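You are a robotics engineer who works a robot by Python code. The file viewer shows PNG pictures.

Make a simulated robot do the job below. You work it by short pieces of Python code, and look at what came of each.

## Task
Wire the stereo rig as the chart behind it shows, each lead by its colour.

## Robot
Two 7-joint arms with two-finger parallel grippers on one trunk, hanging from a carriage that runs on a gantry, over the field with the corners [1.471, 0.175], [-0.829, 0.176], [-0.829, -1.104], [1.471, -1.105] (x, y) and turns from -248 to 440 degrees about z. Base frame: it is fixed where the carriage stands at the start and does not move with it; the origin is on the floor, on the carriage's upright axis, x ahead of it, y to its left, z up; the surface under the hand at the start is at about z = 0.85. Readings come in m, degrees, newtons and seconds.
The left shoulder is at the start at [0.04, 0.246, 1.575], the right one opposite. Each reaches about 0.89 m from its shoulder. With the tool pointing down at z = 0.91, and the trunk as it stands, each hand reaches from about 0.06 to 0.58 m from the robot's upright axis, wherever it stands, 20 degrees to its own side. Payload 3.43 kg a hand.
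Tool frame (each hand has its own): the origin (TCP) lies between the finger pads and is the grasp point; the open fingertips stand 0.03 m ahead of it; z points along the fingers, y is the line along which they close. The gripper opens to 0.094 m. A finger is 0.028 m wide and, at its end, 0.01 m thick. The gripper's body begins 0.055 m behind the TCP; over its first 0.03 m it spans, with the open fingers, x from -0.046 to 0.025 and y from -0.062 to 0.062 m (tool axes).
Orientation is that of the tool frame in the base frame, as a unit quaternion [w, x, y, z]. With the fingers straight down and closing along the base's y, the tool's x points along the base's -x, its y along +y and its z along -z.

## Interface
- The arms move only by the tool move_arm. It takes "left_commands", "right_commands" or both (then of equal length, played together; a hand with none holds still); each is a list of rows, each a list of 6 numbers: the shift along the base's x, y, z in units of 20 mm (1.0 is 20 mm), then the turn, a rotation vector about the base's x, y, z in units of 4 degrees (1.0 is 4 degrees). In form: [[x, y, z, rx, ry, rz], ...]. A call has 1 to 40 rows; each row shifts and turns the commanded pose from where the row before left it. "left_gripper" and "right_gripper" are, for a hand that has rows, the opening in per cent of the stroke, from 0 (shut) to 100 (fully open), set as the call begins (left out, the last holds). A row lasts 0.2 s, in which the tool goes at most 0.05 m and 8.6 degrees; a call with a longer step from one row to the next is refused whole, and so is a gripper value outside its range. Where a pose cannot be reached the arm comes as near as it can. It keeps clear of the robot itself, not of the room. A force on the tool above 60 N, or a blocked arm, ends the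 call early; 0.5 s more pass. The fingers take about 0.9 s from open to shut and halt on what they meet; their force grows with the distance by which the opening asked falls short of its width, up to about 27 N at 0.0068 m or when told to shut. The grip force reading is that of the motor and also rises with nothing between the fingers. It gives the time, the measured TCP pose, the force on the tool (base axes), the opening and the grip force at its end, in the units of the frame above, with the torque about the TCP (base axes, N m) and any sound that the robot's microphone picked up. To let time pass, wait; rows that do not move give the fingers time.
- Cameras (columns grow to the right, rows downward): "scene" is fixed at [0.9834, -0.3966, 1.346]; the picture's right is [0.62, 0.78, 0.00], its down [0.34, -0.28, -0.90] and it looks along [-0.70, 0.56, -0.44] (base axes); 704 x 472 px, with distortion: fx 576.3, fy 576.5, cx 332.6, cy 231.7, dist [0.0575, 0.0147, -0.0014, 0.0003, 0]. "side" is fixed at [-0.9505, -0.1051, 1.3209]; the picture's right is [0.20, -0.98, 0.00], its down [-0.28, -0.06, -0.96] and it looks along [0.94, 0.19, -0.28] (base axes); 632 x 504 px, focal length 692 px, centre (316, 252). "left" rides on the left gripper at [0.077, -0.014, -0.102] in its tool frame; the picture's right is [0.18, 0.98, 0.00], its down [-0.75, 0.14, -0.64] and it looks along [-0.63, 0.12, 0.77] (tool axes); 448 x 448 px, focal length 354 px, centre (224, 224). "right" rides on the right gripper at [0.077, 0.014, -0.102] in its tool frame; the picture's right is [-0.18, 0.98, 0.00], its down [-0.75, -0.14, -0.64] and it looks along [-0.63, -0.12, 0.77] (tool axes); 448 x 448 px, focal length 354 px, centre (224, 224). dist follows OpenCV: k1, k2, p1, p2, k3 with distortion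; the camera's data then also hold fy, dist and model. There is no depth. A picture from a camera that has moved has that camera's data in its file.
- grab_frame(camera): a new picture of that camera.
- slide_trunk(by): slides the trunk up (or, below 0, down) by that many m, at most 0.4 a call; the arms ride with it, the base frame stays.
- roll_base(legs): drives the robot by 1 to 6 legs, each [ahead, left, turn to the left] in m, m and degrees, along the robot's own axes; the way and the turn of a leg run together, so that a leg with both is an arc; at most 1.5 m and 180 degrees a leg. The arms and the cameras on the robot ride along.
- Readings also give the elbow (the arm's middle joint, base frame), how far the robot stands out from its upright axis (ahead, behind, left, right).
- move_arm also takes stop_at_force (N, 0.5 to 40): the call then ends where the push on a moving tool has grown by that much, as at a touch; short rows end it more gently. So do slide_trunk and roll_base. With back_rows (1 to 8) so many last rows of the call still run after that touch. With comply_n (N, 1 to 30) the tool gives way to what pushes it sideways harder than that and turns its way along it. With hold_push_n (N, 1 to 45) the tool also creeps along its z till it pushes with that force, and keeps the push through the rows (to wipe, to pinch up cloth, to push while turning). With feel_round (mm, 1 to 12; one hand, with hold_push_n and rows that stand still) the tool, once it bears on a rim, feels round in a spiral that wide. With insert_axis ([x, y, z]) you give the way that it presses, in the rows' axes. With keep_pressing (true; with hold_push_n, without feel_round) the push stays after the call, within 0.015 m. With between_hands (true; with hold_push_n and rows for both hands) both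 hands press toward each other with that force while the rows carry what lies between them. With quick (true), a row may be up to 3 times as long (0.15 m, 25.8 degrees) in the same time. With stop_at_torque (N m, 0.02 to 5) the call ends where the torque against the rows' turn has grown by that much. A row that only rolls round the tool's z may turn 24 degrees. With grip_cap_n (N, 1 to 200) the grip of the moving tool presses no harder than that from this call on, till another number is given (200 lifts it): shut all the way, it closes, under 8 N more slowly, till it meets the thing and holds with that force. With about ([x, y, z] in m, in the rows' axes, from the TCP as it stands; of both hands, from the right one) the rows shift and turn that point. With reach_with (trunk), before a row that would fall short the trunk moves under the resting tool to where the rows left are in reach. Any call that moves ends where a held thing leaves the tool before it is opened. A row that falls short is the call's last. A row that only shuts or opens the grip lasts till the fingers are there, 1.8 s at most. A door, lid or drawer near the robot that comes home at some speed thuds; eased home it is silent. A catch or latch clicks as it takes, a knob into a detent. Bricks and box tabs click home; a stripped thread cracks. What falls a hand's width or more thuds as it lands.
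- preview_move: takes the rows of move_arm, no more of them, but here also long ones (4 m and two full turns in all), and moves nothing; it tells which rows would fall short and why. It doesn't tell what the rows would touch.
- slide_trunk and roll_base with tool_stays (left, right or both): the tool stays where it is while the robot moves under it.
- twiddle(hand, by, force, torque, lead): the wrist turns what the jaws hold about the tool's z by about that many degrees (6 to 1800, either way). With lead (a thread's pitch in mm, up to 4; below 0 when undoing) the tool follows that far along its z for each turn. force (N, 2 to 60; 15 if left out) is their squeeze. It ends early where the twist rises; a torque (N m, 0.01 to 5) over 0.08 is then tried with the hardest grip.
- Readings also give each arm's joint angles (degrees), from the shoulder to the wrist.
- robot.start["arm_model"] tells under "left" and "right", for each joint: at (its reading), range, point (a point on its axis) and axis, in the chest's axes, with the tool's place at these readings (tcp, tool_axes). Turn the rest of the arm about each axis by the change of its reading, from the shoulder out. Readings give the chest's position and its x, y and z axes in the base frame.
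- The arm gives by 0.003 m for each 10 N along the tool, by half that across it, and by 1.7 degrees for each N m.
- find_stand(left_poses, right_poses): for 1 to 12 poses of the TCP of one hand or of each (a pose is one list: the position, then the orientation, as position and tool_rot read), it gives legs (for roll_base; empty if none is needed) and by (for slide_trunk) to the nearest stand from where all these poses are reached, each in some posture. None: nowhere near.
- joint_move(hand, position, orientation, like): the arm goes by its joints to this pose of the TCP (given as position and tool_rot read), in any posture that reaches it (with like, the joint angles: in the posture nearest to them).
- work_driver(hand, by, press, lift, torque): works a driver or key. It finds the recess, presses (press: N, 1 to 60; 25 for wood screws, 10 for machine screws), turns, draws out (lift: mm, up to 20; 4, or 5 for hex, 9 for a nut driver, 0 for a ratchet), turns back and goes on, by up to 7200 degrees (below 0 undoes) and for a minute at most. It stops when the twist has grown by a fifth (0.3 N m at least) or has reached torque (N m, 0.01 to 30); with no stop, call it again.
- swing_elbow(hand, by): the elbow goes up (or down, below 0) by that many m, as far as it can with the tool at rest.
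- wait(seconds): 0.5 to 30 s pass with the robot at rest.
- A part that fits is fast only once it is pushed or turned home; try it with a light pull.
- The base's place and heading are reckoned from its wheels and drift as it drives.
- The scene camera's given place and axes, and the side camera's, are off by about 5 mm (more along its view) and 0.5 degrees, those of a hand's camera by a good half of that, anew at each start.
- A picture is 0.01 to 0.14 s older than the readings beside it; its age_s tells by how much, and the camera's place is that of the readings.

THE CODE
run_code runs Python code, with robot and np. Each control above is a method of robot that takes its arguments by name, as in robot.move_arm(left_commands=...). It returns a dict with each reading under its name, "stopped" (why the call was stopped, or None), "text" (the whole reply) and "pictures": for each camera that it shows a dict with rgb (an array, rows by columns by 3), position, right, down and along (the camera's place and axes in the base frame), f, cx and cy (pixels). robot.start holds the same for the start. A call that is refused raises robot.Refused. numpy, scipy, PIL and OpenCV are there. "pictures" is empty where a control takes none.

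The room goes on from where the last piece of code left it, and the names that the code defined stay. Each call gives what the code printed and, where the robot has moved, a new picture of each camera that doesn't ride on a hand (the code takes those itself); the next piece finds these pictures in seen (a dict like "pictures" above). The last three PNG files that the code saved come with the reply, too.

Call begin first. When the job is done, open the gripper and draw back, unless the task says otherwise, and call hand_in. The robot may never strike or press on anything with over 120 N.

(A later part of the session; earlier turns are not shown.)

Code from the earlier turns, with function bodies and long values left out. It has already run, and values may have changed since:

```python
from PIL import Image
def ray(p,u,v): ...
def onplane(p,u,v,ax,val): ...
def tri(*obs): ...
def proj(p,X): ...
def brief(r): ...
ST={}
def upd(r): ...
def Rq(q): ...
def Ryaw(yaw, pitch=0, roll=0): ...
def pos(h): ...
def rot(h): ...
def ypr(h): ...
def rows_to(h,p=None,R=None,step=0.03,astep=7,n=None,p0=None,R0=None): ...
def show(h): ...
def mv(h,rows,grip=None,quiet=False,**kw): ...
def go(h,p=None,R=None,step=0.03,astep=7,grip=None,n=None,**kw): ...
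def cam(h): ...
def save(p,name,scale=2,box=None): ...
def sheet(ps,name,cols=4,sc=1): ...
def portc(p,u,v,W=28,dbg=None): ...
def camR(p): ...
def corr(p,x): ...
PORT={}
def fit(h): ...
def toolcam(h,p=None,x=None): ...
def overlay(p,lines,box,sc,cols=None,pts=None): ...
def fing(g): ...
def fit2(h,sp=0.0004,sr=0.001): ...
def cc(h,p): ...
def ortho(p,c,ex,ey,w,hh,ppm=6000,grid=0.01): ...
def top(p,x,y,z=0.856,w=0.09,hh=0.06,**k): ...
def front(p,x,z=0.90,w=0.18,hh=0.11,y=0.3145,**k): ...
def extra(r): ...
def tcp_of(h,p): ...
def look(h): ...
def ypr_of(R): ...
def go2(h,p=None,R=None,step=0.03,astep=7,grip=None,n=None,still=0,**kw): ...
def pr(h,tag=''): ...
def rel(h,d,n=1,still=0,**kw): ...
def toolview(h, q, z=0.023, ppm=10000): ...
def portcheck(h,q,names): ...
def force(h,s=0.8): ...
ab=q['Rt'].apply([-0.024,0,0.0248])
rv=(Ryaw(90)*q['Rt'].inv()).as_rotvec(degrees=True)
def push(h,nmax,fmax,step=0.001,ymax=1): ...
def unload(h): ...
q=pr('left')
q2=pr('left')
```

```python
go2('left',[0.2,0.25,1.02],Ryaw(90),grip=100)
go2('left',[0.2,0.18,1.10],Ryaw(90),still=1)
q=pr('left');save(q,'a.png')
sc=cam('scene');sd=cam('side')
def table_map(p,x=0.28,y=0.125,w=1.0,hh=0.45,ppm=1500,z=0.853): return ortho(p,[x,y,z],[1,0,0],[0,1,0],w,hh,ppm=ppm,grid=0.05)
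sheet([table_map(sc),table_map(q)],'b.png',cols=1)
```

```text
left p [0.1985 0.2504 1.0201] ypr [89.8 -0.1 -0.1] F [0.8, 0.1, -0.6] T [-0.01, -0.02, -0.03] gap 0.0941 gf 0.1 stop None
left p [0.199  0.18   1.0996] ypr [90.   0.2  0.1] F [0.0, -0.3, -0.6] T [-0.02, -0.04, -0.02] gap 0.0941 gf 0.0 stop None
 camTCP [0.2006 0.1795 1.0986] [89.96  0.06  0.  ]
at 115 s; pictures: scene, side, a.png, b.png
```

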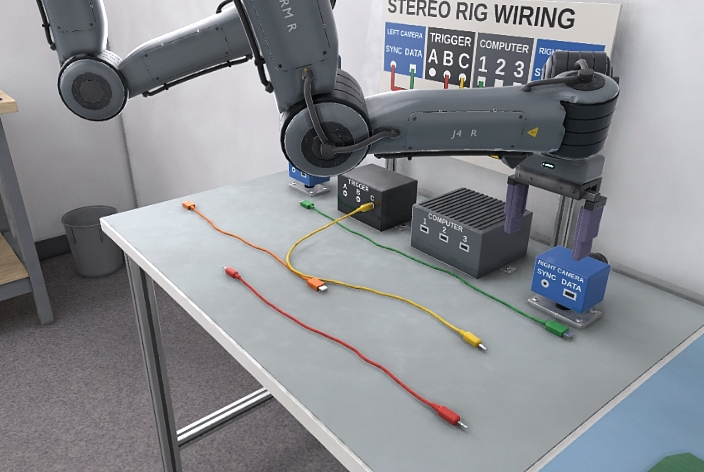

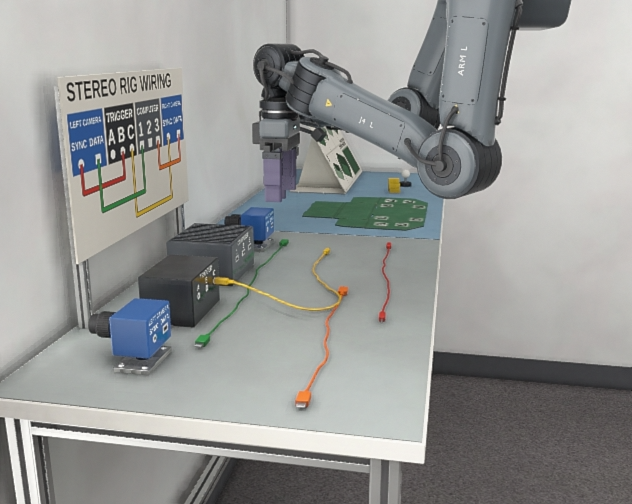

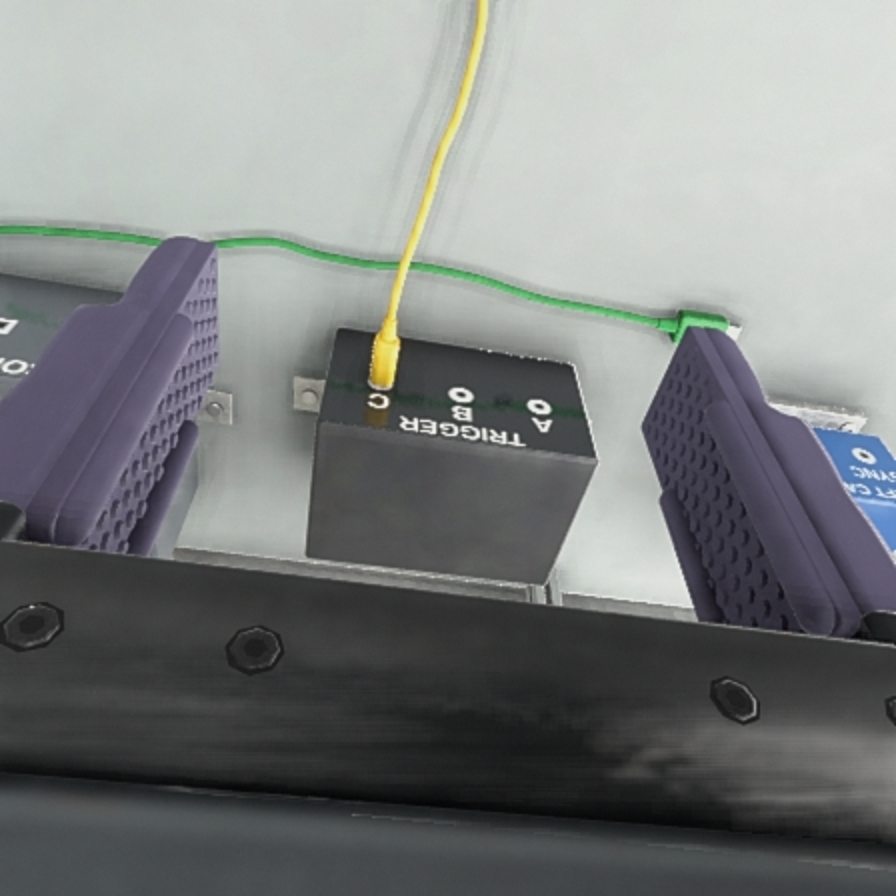

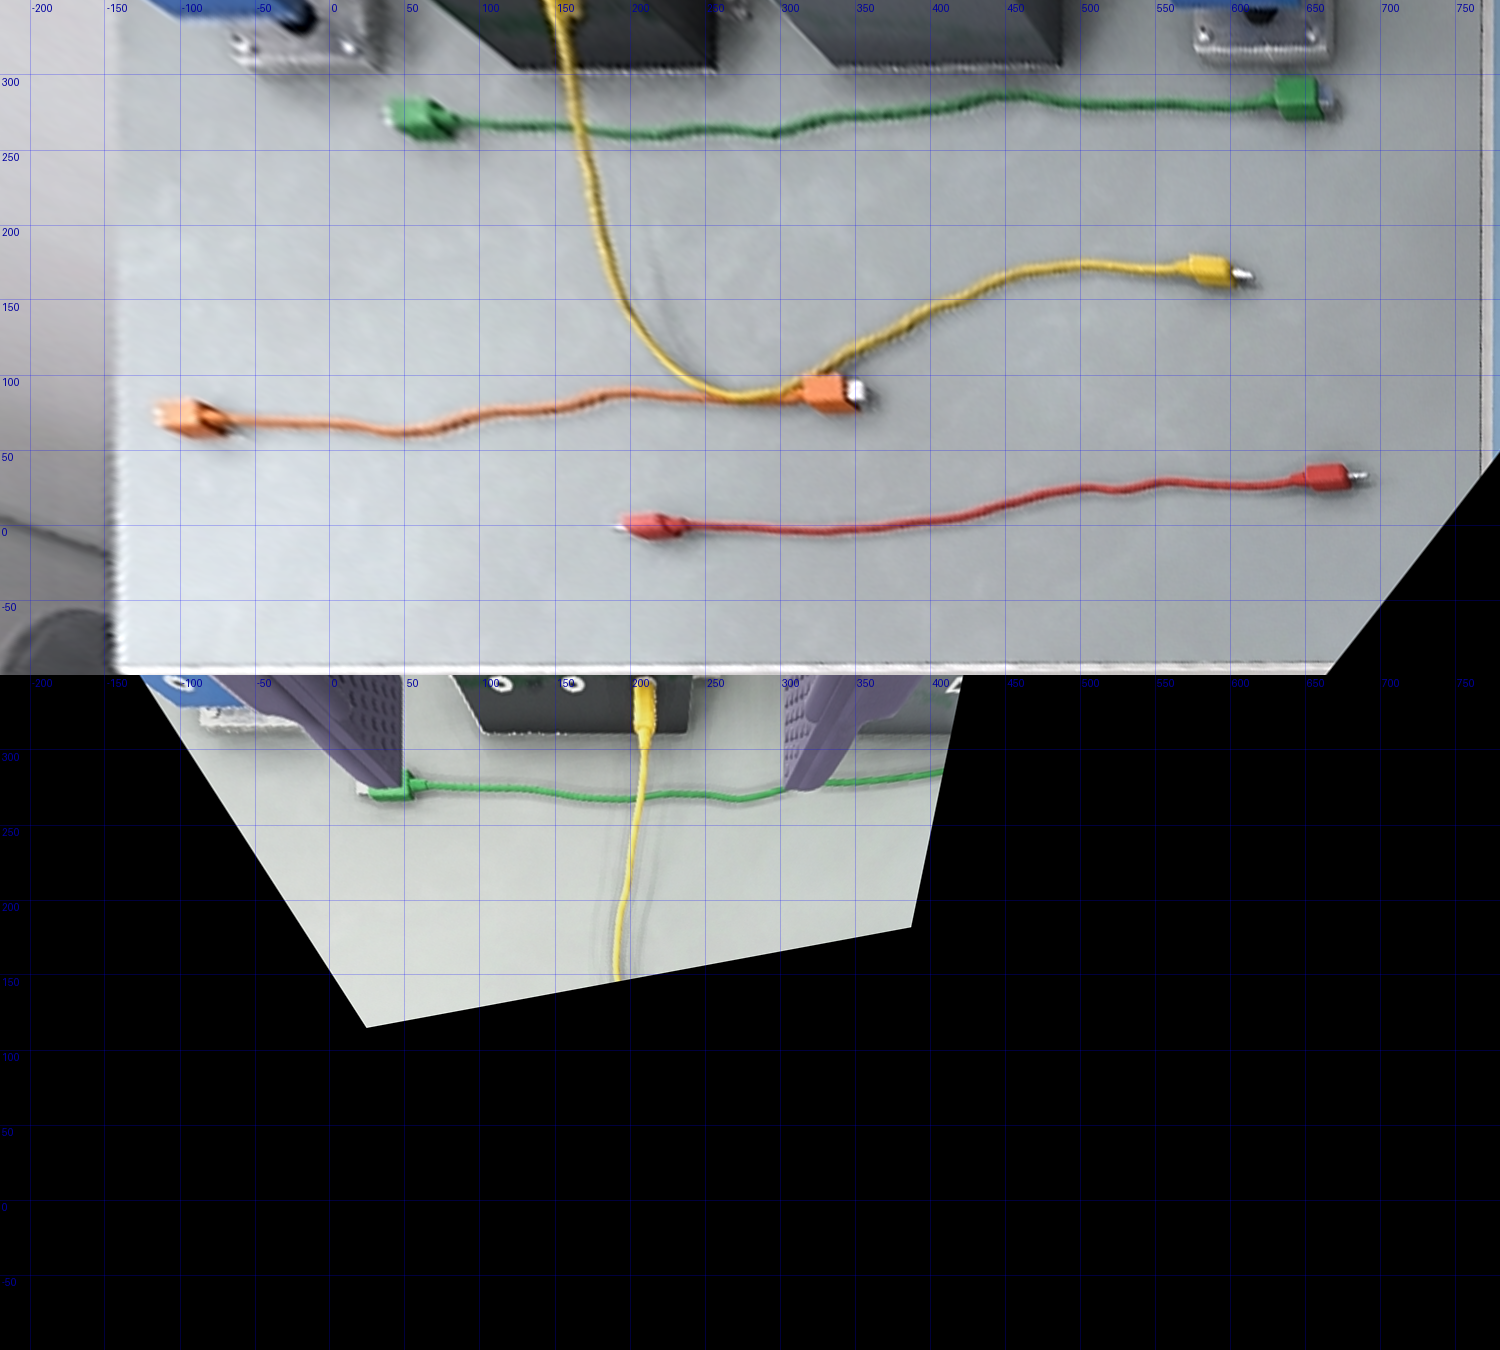

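```python
go2('left',[0.043,0.26,1.0],Ryaw(180),grip=34)
go2('left',[0.043,0.2775,0.92],Ryaw(180),step=0.015,still=2)
q=pr('left');save(q,'a.png');Image.fromarray(top(q,0.04,0.278,z=0.855,ppm=9000,grid=0.005)).save('b.png')
```

```text
left p [0.0409 0.2616 1.0013] ypr [-179.7   -0.1    0.2] F [-0.6, -0.4, -0.4] T [0.01, -0.04, -0.02] gap 0.0319 gf 0.1 stop None
left p [0.0415 0.2752 0.9213] ypr [-179.9    0.3    0.1] F [-0.5, 0.3, -0.4] T [-0.02, -0.01, 0.02] gap 0.0319 gf 0.0 stop None
 camTCP [0.0438 0.2745 0.9196] [-179.99    0.2     0.05]
at 120 s; pictures: scene, side, a.png, b.png
```

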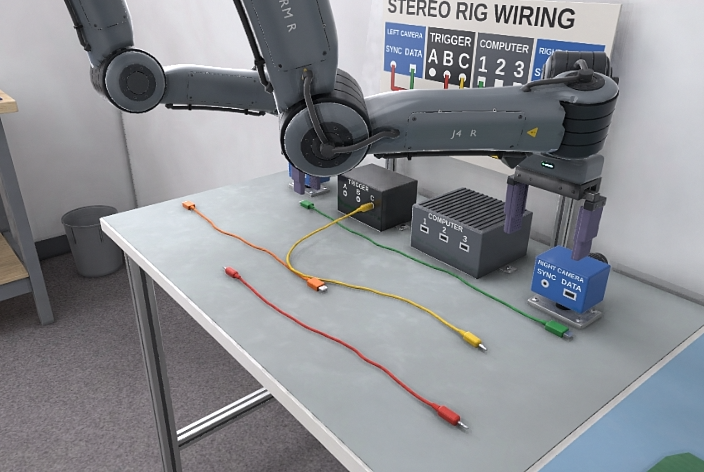

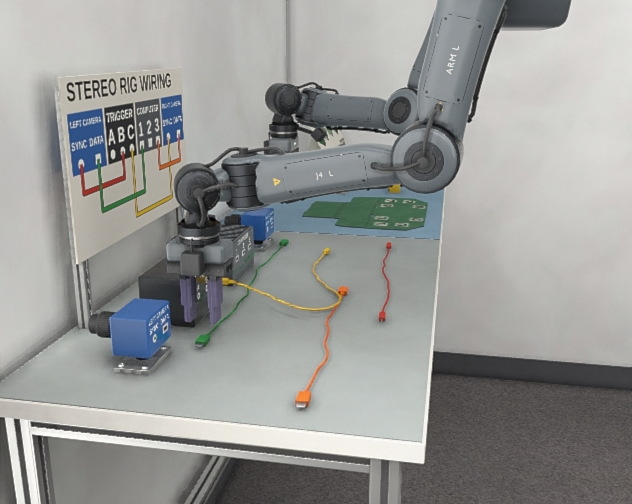

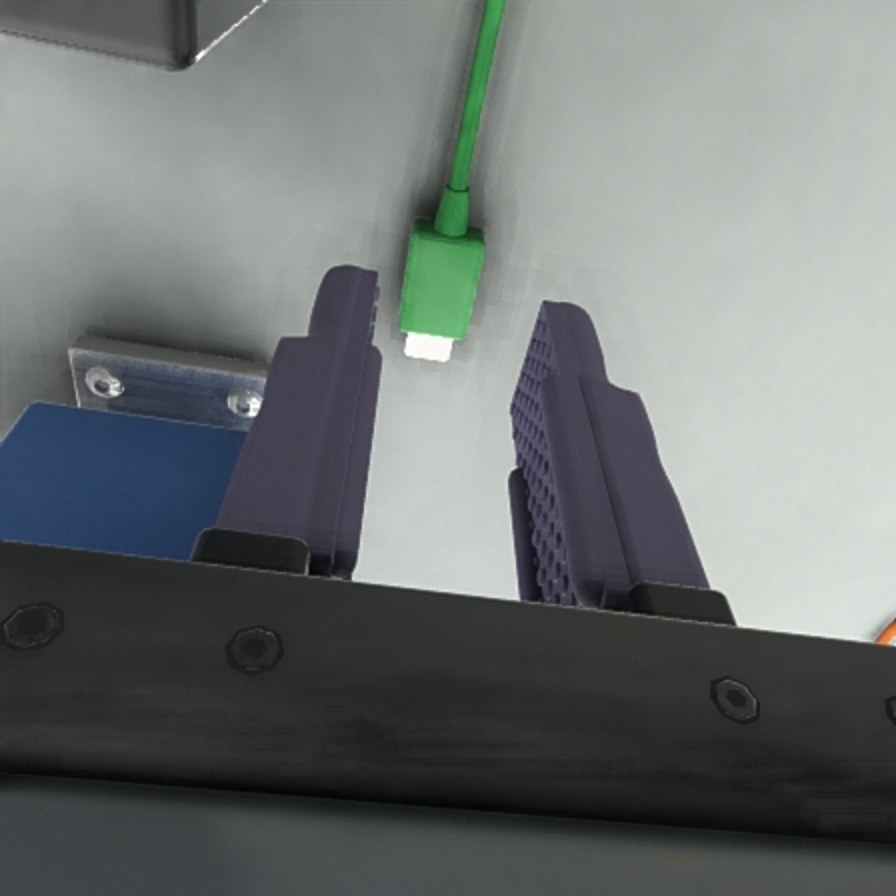

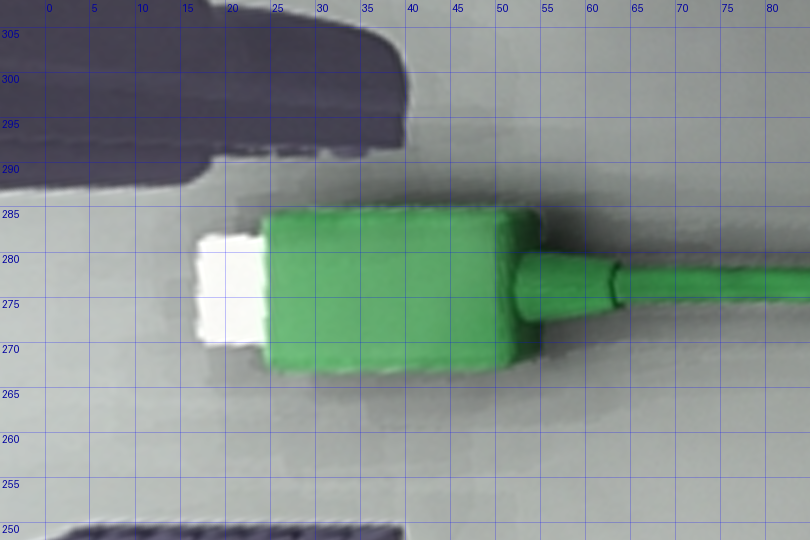

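```python
def descend(h,x,y,yaw,z=0.887):
    go2(h,[x,y,z],Ryaw(yaw),step=0.004,stop_at_force=4);q=pr(h)
    if ST['stopped']: return False
    rel(h,[0,0,-0.012],n=20,stop_at_force=3,quiet=True);q=pr(h,'touch');show(h)
    return q['P'][2]<0.8815
G={}
def grasp(h,lift=0.04,zp=0.025):
    rel(h,[0,0,0.0008],still=1,quiet=True);q0=look(h)
    mv(h,[[0]*6],grip=0);q1=pr(h,'grasp');G['z']=[q0['P'][2],q1['P'][2],pos(h)[2]]
    rel(h,[0,0,lift],n=5,still=2);q2=pr(h,'lifted');G['z']+=[q2['P'][2]-lift];print(G)
    sheet([toolview(h,q0,zp),toolview(h,q1,zp),toolview(h,q2,zp)],'a.png',cols=3)
if descend('left',0.044,0.276,180): grasp('left')
```

```text
left p [0.041  0.2769 0.8869] ypr [-180.    -0.1   -0.2] F [0.7, -0.8, 0.1] T [0.01, -0.01, -0.06] gap 0.0319 gf 0.0 stop None
 camTCP [0.0415 0.2768 0.8866] [-179.91    0.06   -0.28]
  >> stopped in row 17 (left hand): the force on the tool changed by as much as was asked; the commanded pose now lies on the row's line, as far along as the tool got
touch camTCP [0.0429 0.2782 0.88  ] [-179.98   -0.09   -0.23]
left p [0.0404 0.2776 0.8799] ypr [-180.    -0.1   -0.2] F [-0.2, -0.2, -0.1] T [-0.03, -0.03, 0.03] gap 0.0319 gf 0.0 stop stopped in row 17 (left hand): the force on the tool changed by as much as was asked; the commanded pose now lies on the row's line, as far along as the tool got
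left p [0.0401 0.2788 0.8815] ypr [-180.    -0.1   -0.2] F [-0.3, -0.1, 0.0] T [-0.01, -0.01, 0.01] gap 0.0172 gf 27.0 stop None
grasp camTCP [0.0422 0.2775 0.8801] [-179.87    0.02   -0.38]
left p [0.0414 0.2779 0.9209] ypr [-180.    -0.1   -0.2] F [-0.7, -0.2, -0.1] T [0.01, 0.02, -0.02] gap 0.017 gf 26.8 stop None
lifted camTCP [0.0432 0.2767 0.9204] [-179.94   -0.11   -0.3 ]
{'z': [np.float64(0.8801370600744567), np.float64(0.8801356127842086), np.float64(0.8815), np.float64(0.8803808344239479)]}
at 129 s; pictures: scene, side, a.png
```

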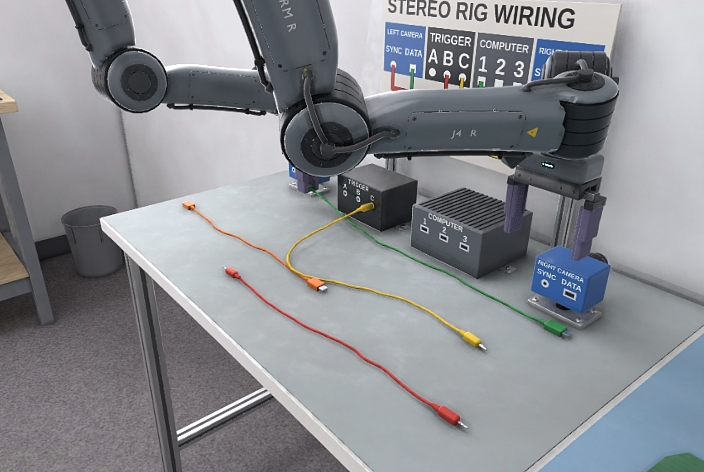

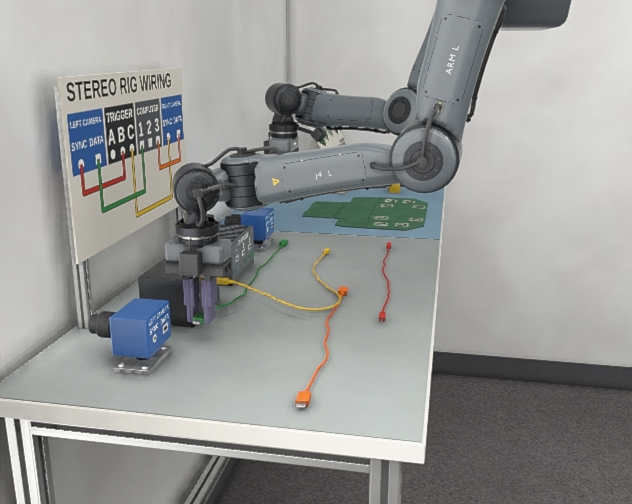

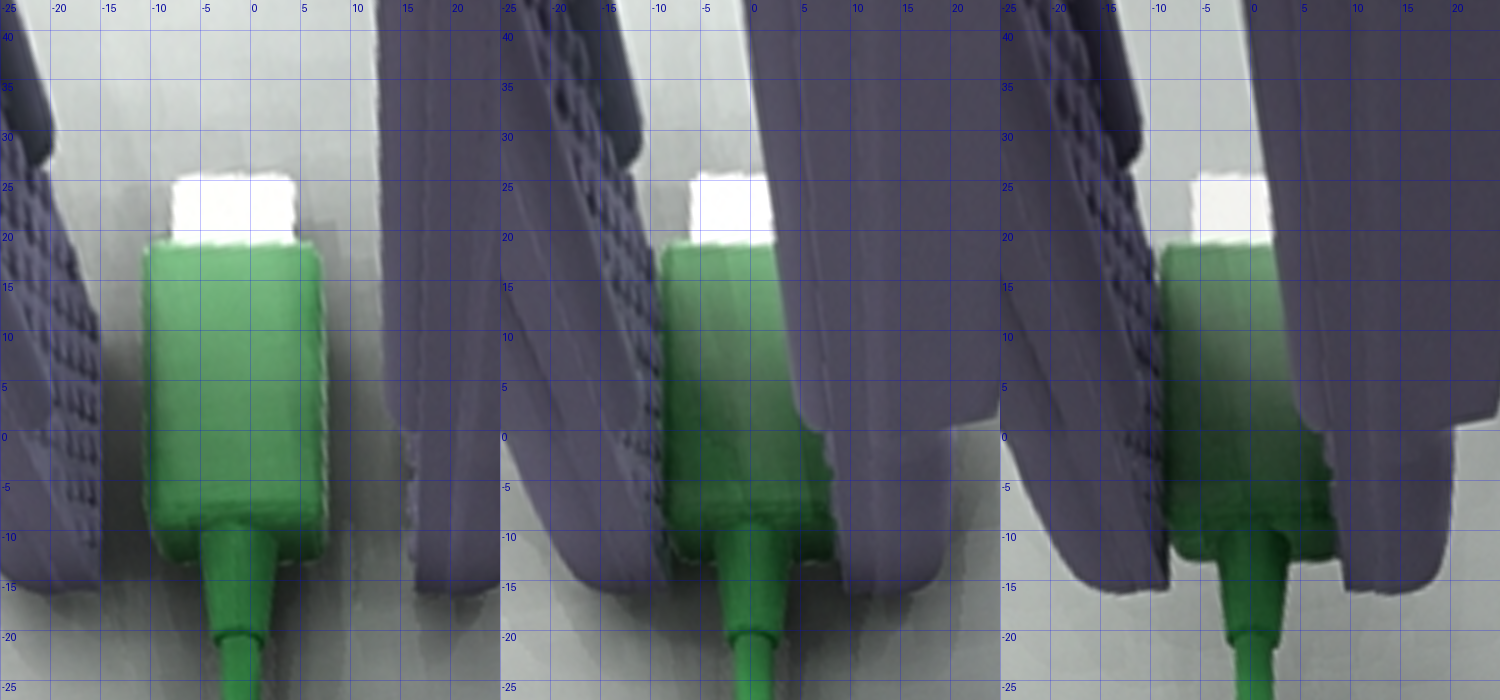

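```python
go2('left',[0.02,0.235,0.925],Ryaw(180),step=0.012,astep=5)
go2('left',[-0.0223,0.23,0.925],Ryaw(120),step=0.012,astep=5)
go2('left',[-0.0223,0.255,0.9245],Ryaw(90),step=0.012,astep=5,still=2)
q=pr('left');save(q,'a.png')
Image.fromarray(table_map(cam('scene'))).save('b.png')
```

```text
left p [0.0187 0.2373 0.9258] ypr [-180.     0.3    0. ] F [0.1, -0.5, 0.0] T [0.05, 0.02, 0.01] gap 0.017 gf 26.4 stop None
left p [-0.0234  0.23    0.9259] ypr [119.7  -0.    0. ] F [0.3, 1.6, -0.6] T [0.02, 0.01, 0.01] gap 0.0171 gf 27.2 stop None
left p [-0.0228  0.2573  0.9235] ypr [90.3 -0.1  0.2] F [0.3, 0.2, -0.2] T [-0.04, -0.01, -0.01] gap 0.0171 gf 26.5 stop None
 camTCP [-0.0231  0.2555  0.925 ] [90.38 -0.11  0.21]
at 135 s; pictures: scene, side, a.png, b.png
```

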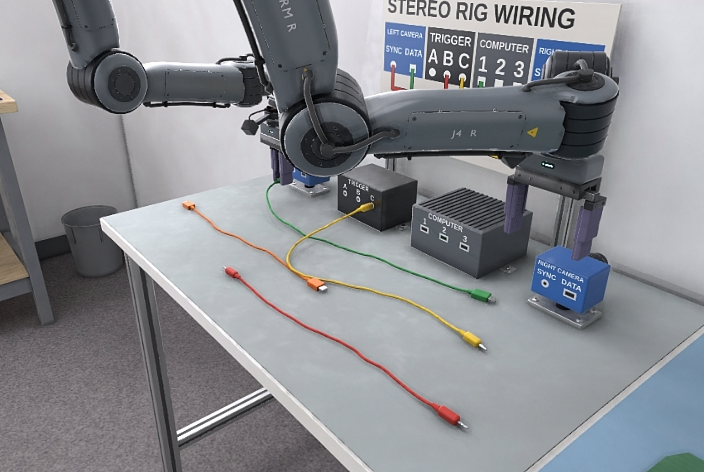

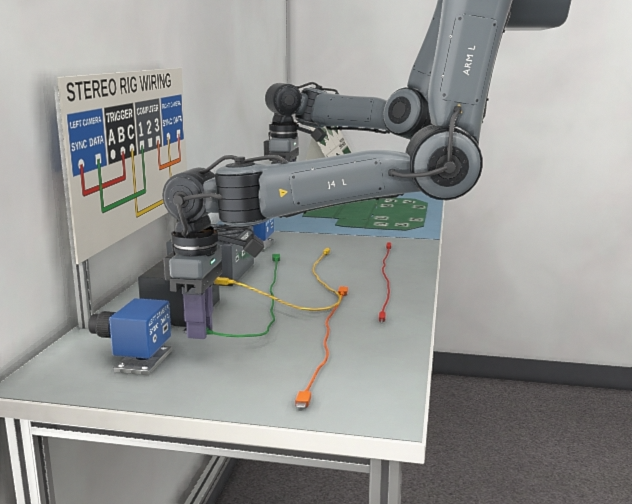

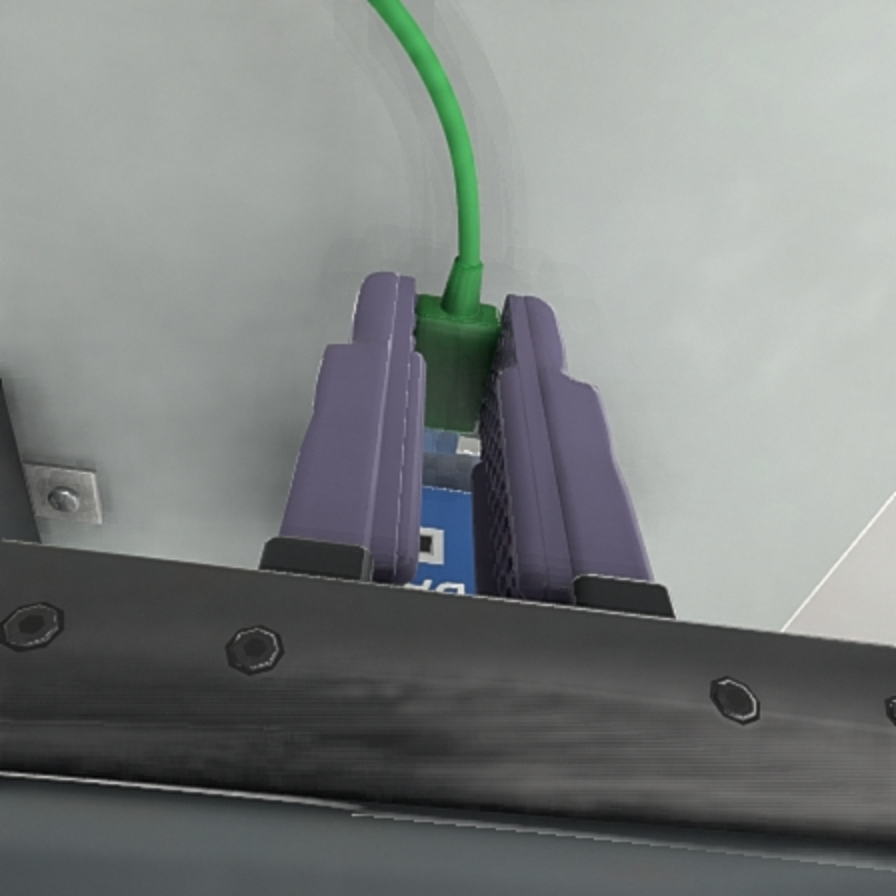

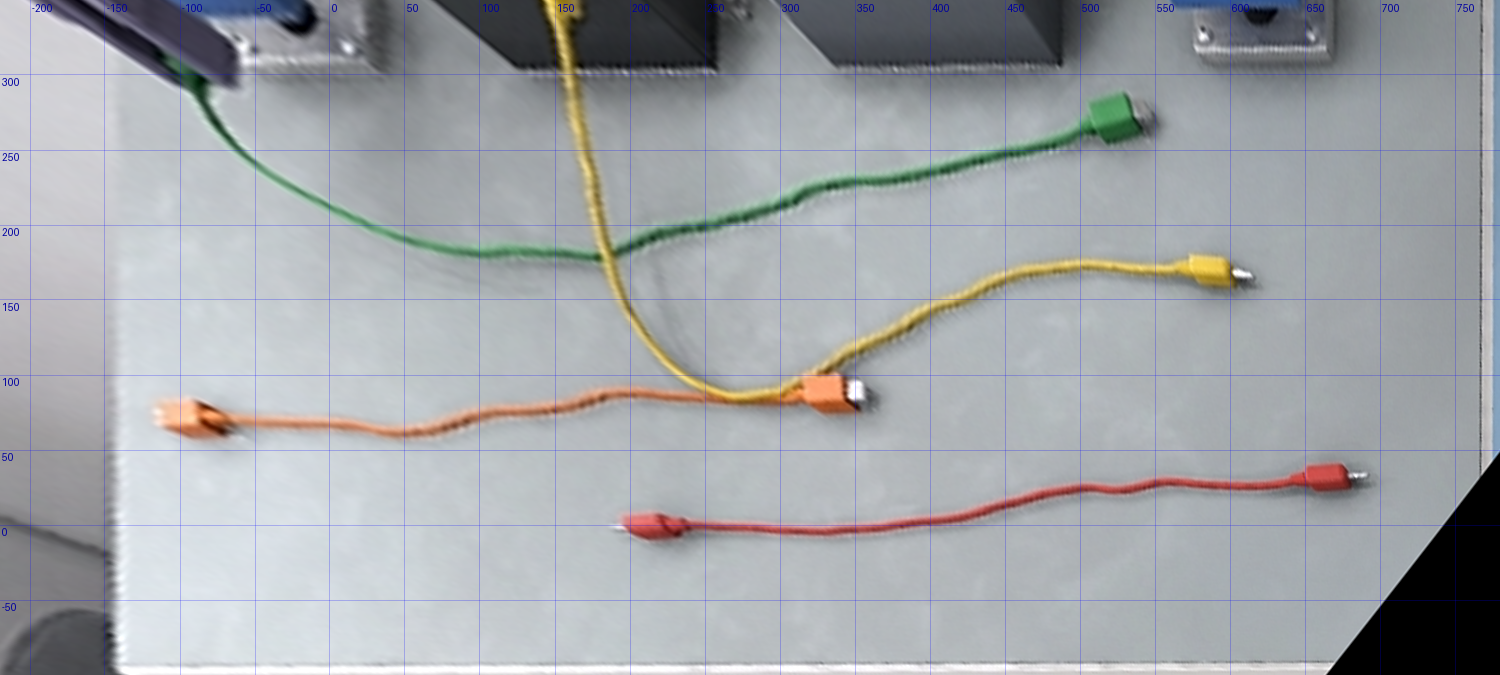

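```python
go2('left',[-0.0223,0.280,0.9245],Ryaw(90),step=0.008,still=2);qa=pr('left')
go2('left',[-0.0223,0.2865,0.9245],Ryaw(90),step=0.004,still=2);q=pr('left')
def rect(n,w,hh):
    c=PORT[n];return [c+[a*w/2,0,b*hh/2] for a,b in((1,1),(1,-1),(-1,-1),(-1,1),(1,1))]
def tiprect(q,f,z):
    return [q['P']+q['Rt'].apply([-f,a*0.006,z+b*0.00225]) for a,b in((1,1),(1,-1),(-1,-1),(-1,1),(1,1))]
box=(180,180,280,280)
sheet([overlay(k,[rect('LD',0.0195,0.012),tiprect(k,0.0242,0.0255)],box,8,cols=[(255,0,0),(255,255,0)]) for k in(qa,q)],'a.png',cols=2)
```

```text
left p [-0.0232  0.2804  0.9235] ypr [89.9  0.1 -0.6] F [0.5, 0.0, 0.0] T [0.0, 0.02, 0.0] gap 0.0171 gf 27.4 stop None
 camTCP [-0.0217  0.2804  0.9238] [89.93  0.02 -0.54]
left p [-0.024   0.2866  0.9248] ypr [89.9  0.1  0.2] F [0.8, -0.7, 2.0] T [0.02, 0.0, 0.02] gap 0.0169 gf 26.8 stop None
 camTCP [-0.0229  0.2859  0.9247] [89.95 -0.11  0.14]
at 137 s; pictures: scene, side, a.png
```

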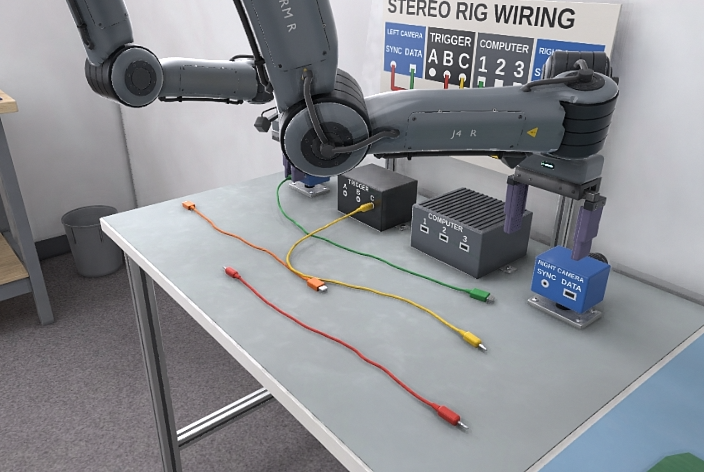

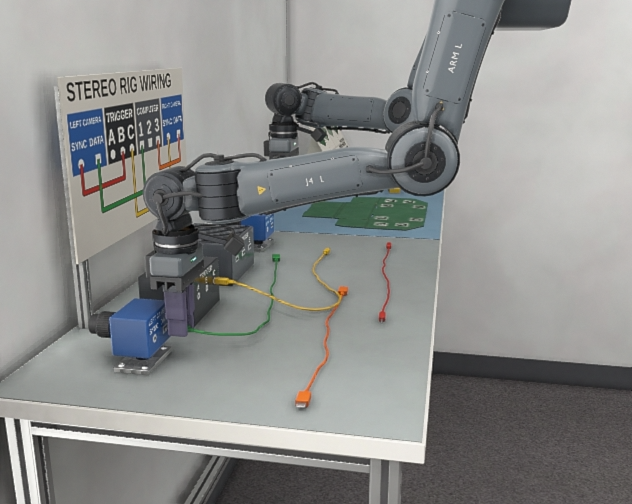

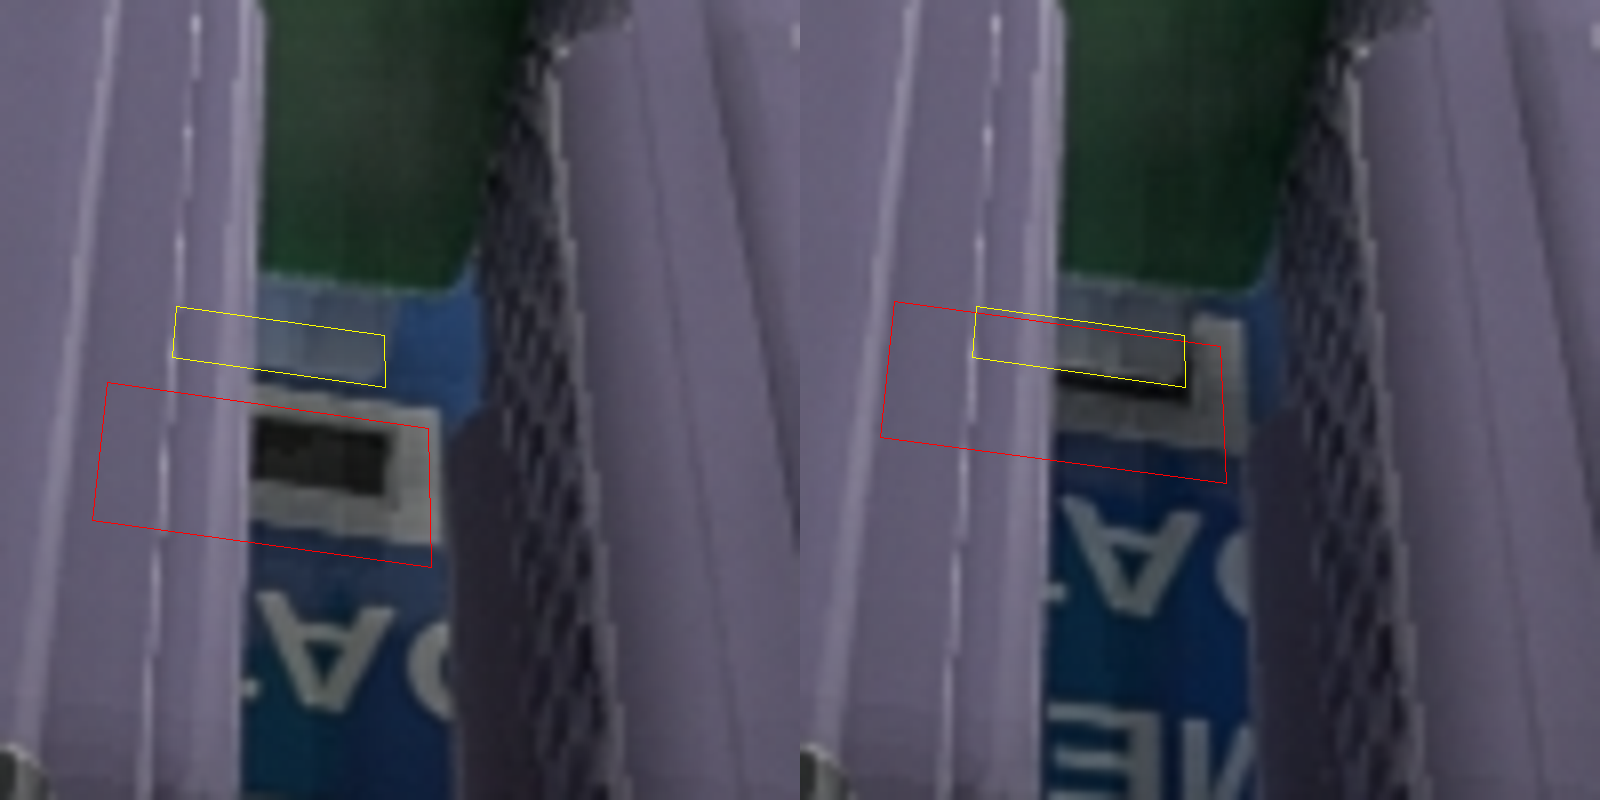

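```python
rel('left',[0,0.009,0],n=18,stop_at_force=3);q=pr('left')
def zoom(q,box=(185,175,265,255),sc=10,gain=1.6):
    im=np.array(Image.fromarray(q['rgb']).crop(box).resize((int((box[2]-box[0])*sc),int((box[3]-box[1])*sc)),Image.BICUBIC))
    return (255*(im/255.)**(1/gain)).astype(np.uint8)
Image.fromarray(zoom(q)).save('a.png')
```

```text
left p [-0.0234  0.2899  0.9262] ypr [89.9  0.1  0.2] F [-0.3, -1.1, -0.5] T [-0.03, 0.0, -0.01] gap 0.0169 gf 26.9 stop stopped in row 8 (left hand): the force on the tool changed by as much as was asked; the commanded pose now lies on the row's line, as far along as the tool got
  >> stopped in row 8 (left hand): the force on the tool changed by as much as was asked; the commanded pose now lies on the row's line, as far along as the tool got
 camTCP [-0.0215  0.2886  0.9256] [89.96 -0.1   0.14]
at 139 s; pictures: scene, side, a.png
```

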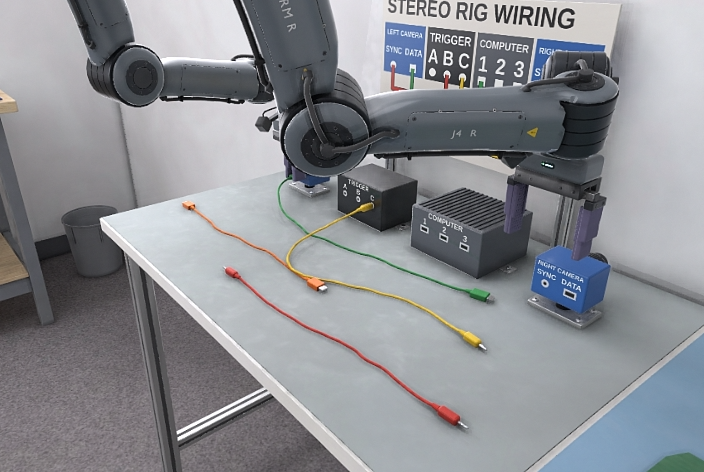

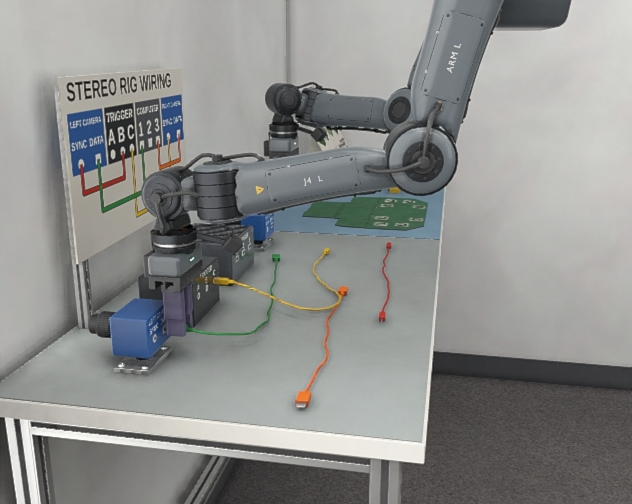

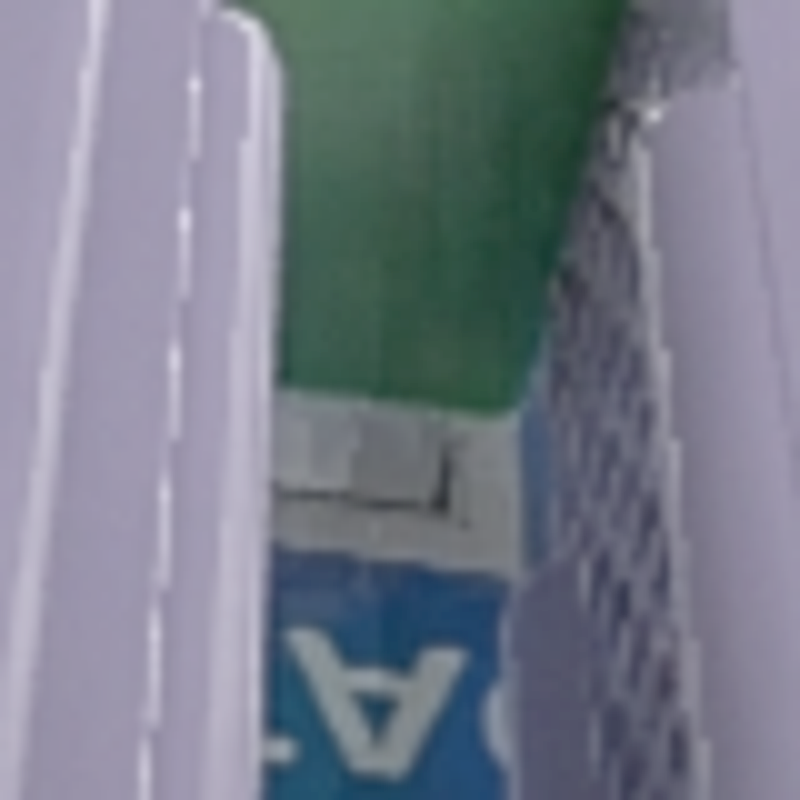

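```python
q=push('left',6,10)
Image.fromarray(zoom(q)).save('a.png')
```

```text
0 cam [-0.0215  0.2887  0.9256] read y 0.29 pitch [90.  -0.2  0.2] F [-1.2, -2.2, 0.6] T [-0.03, 0.01, 0.02]
1 cam [-0.0221  0.2885  0.9256] read y 0.2901 pitch [90.  -0.2  0.2] F [-0.6, -5.8, 4.7] T [-0.04, 0.03, 0.02]
2 cam [-0.0205  0.2889  0.9247] read y 0.2904 pitch [89.9 -0.3  0.1] F [0.5, -5.8, 3.1] T [-0.06, -0.02, 0.0]
3 cam [-0.0217  0.2909  0.9241] read y 0.2906 pitch [90.1 -0.5  0.2] F [-0.2, -7.6, 3.1] T [-0.12, -0.01, 0.01]
4 cam [-0.0223  0.2913  0.9243] read y 0.291 pitch [90.  -0.6  0.2] F [-1.4, -9.1, 3.4] T [-0.14, 0.04, 0.04]
5 cam [-0.0229  0.291   0.9251] read y 0.2919 pitch [90.  -0.6  0.2] F [0.1, -9.0, 4.2] T [-0.1, 0.02, -0.01]
at 145 s; pictures: scene, side, a.png
```

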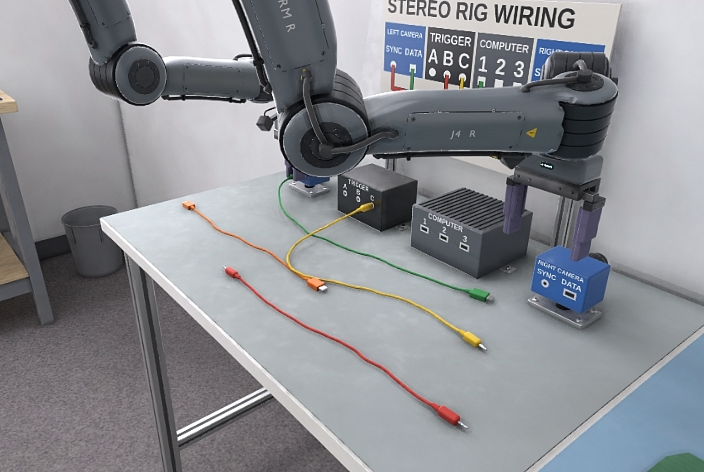

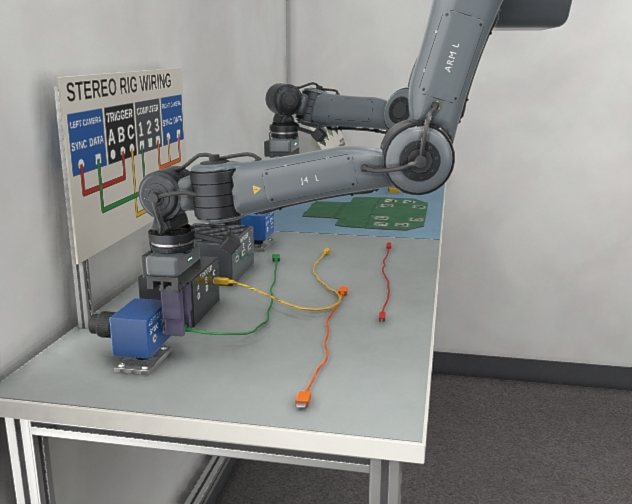

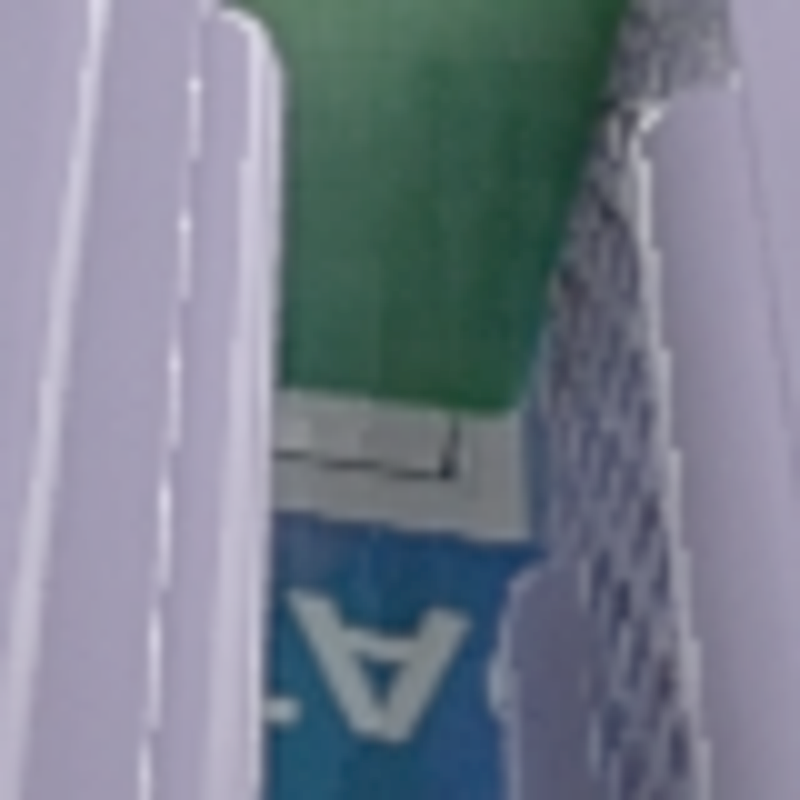

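```python
q=push('left',10,17,ymax=0.2995)
Image.fromarray(zoom(q)).save('a.png')
```

```text
0 cam [-0.0222  0.2918  0.9249] read y 0.2921 pitch [90.  -0.9  0.2] F [-1.0, -11.3, 2.4] T [-0.21, 0.05, 0.04]
1 cam [-0.0227  0.2917  0.9261] read y 0.2934 pitch [89.9 -0.8  0.2] F [-0.5, -11.3, 3.2] T [-0.2, -0.02, -0.01]
2 cam [-0.0224  0.2918  0.9257] read y 0.2938 pitch [90.  -1.   0.2] F [-1.2, -12.6, 4.0] T [-0.22, 0.04, 0.02]
  >> heard: snap
3 cam [-0.0217  0.2937  0.9246] read y 0.2955 pitch [89.9 -0.8  0.1] F [-0.3, -8.5, 2.3] T [-0.18, 0.04, 0.0]
4 cam [-0.0219  0.2958  0.9259] read y 0.2964 pitch [90.  -0.9  0.2] F [-0.7, -9.7, 0.6] T [-0.25, 0.03, 0.04]
5 cam [-0.0219  0.2958  0.9259] read y 0.2964 pitch [90.  -0.9  0.2] F [0.5, -9.3, 0.2] T [-0.23, 0.0, -0.01]
6 cam [-0.0218  0.2961  0.9259] read y 0.2966 pitch [90.  -1.   0.2] F [0.7, -10.2, 0.2] T [-0.18, 0.04, -0.02]
7 cam [-0.021   0.295   0.9254] read y 0.2967 pitch [90.  -1.2  0.3] F [-1.2, -15.6, 5.4] T [-0.26, 0.06, 0.01]
8 cam [-0.0211  0.295   0.9255] read y 0.2968 pitch [89.9 -1.3  0.2] F [-1.4, -15.3, 2.3] T [-0.27, 0.03, 0.04]
9 cam [-0.0227  0.2962  0.9255] read y 0.2969 pitch [89.9 -1.4  0.1] F [0.1, -17.8, 5.8] T [-0.23, 0.02, 0.01]
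at 154 s; pictures: scene, side, a.png
```

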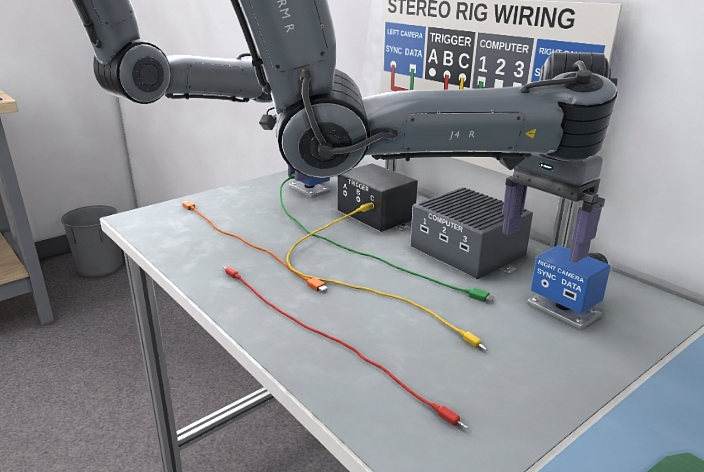

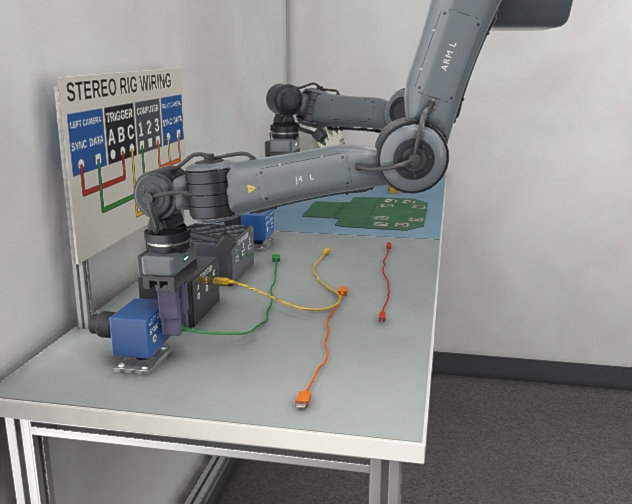

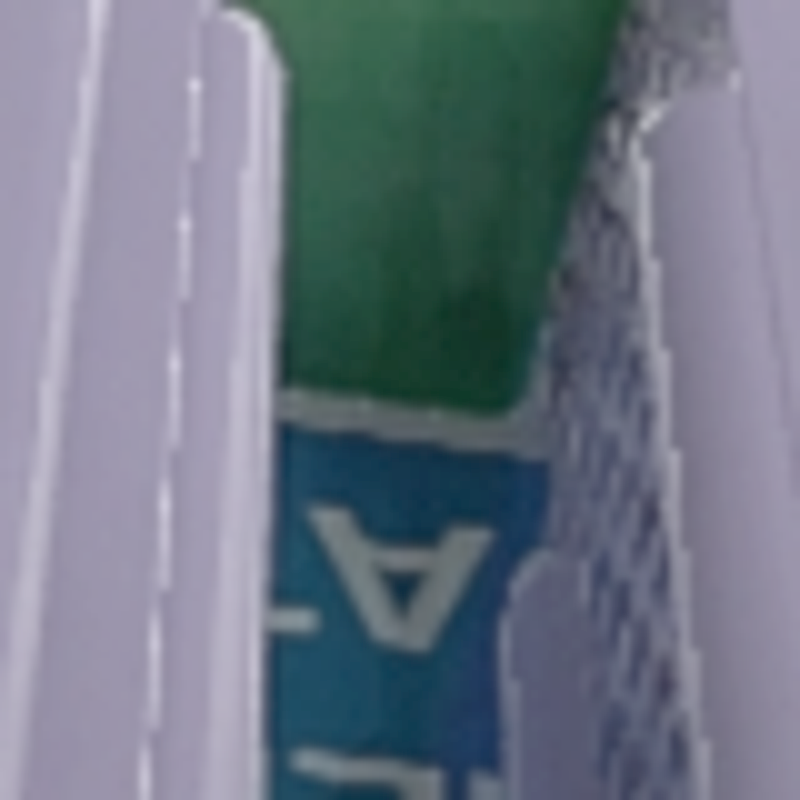

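```python
def unload(h):
    for i in range(12):
        upd(robot.wait(seconds=0.5));F=np.array(ST[h+'_wrist_force'])
        if F[1]>-3.0: break
        dz=np.clip(F[2]*0.00015,-0.0005,0.0005) if abs(F[2])>1.5 else 0
        rel(h,[0,max(F[1]*0.00025,-0.002),dz],still=2,quiet=True)
    print('unloaded',F);pr(h)
def release(h,name,grip):
    unload(h)
    mv(h,[[0]*6],grip=grip);q=pr(h)
    rel(h,[0,-0.003,0.002],quiet=True);rel(h,[0,-0.003,0.035],n=4,quiet=True)
    P=PORT[name]
    go2(h,[P[0],0.305,0.985],Ryaw(90),grip=70,still=2)
    q2=pr(h)
    sheet([overlay(q,[],(120,100,340,300),3.5),overlay(q2,[],(120,20,340,220),3.5)],'a.png',cols=2)
    Image.fromarray(top(q2,P[0],0.295,z=0.8985,ppm=10000,grid=0.005)).save('b.png')
release('left','LD',30)
```

```text
unloaded [-0.6 -2.6 -3.7]
 camTCP [-0.0222  0.2961  0.9248] [89.97 -0.43  0.31]
left p [-0.0233  0.2966  0.9256] ypr [90.  -0.3  0.3] F [0.1, -0.4, 0.6] T [0.0, 0.01, -0.02] gap 0.0279 gf 0.0 stop None
 camTCP [-0.0221  0.2964  0.9249] [90.   -0.47  0.38]
left p [-0.0234  0.3058  0.9861] ypr [90.  -0.2  0. ] F [-0.6, -0.5, -0.9] T [-0.01, -0.04, 0.01] gap 0.0658 gf 0.2 stop None
 camTCP [-0.0235  0.3046  0.9853] [90.05 -0.17 -0.01]
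at 163 s; pictures: scene, side, a.png, b.png
```

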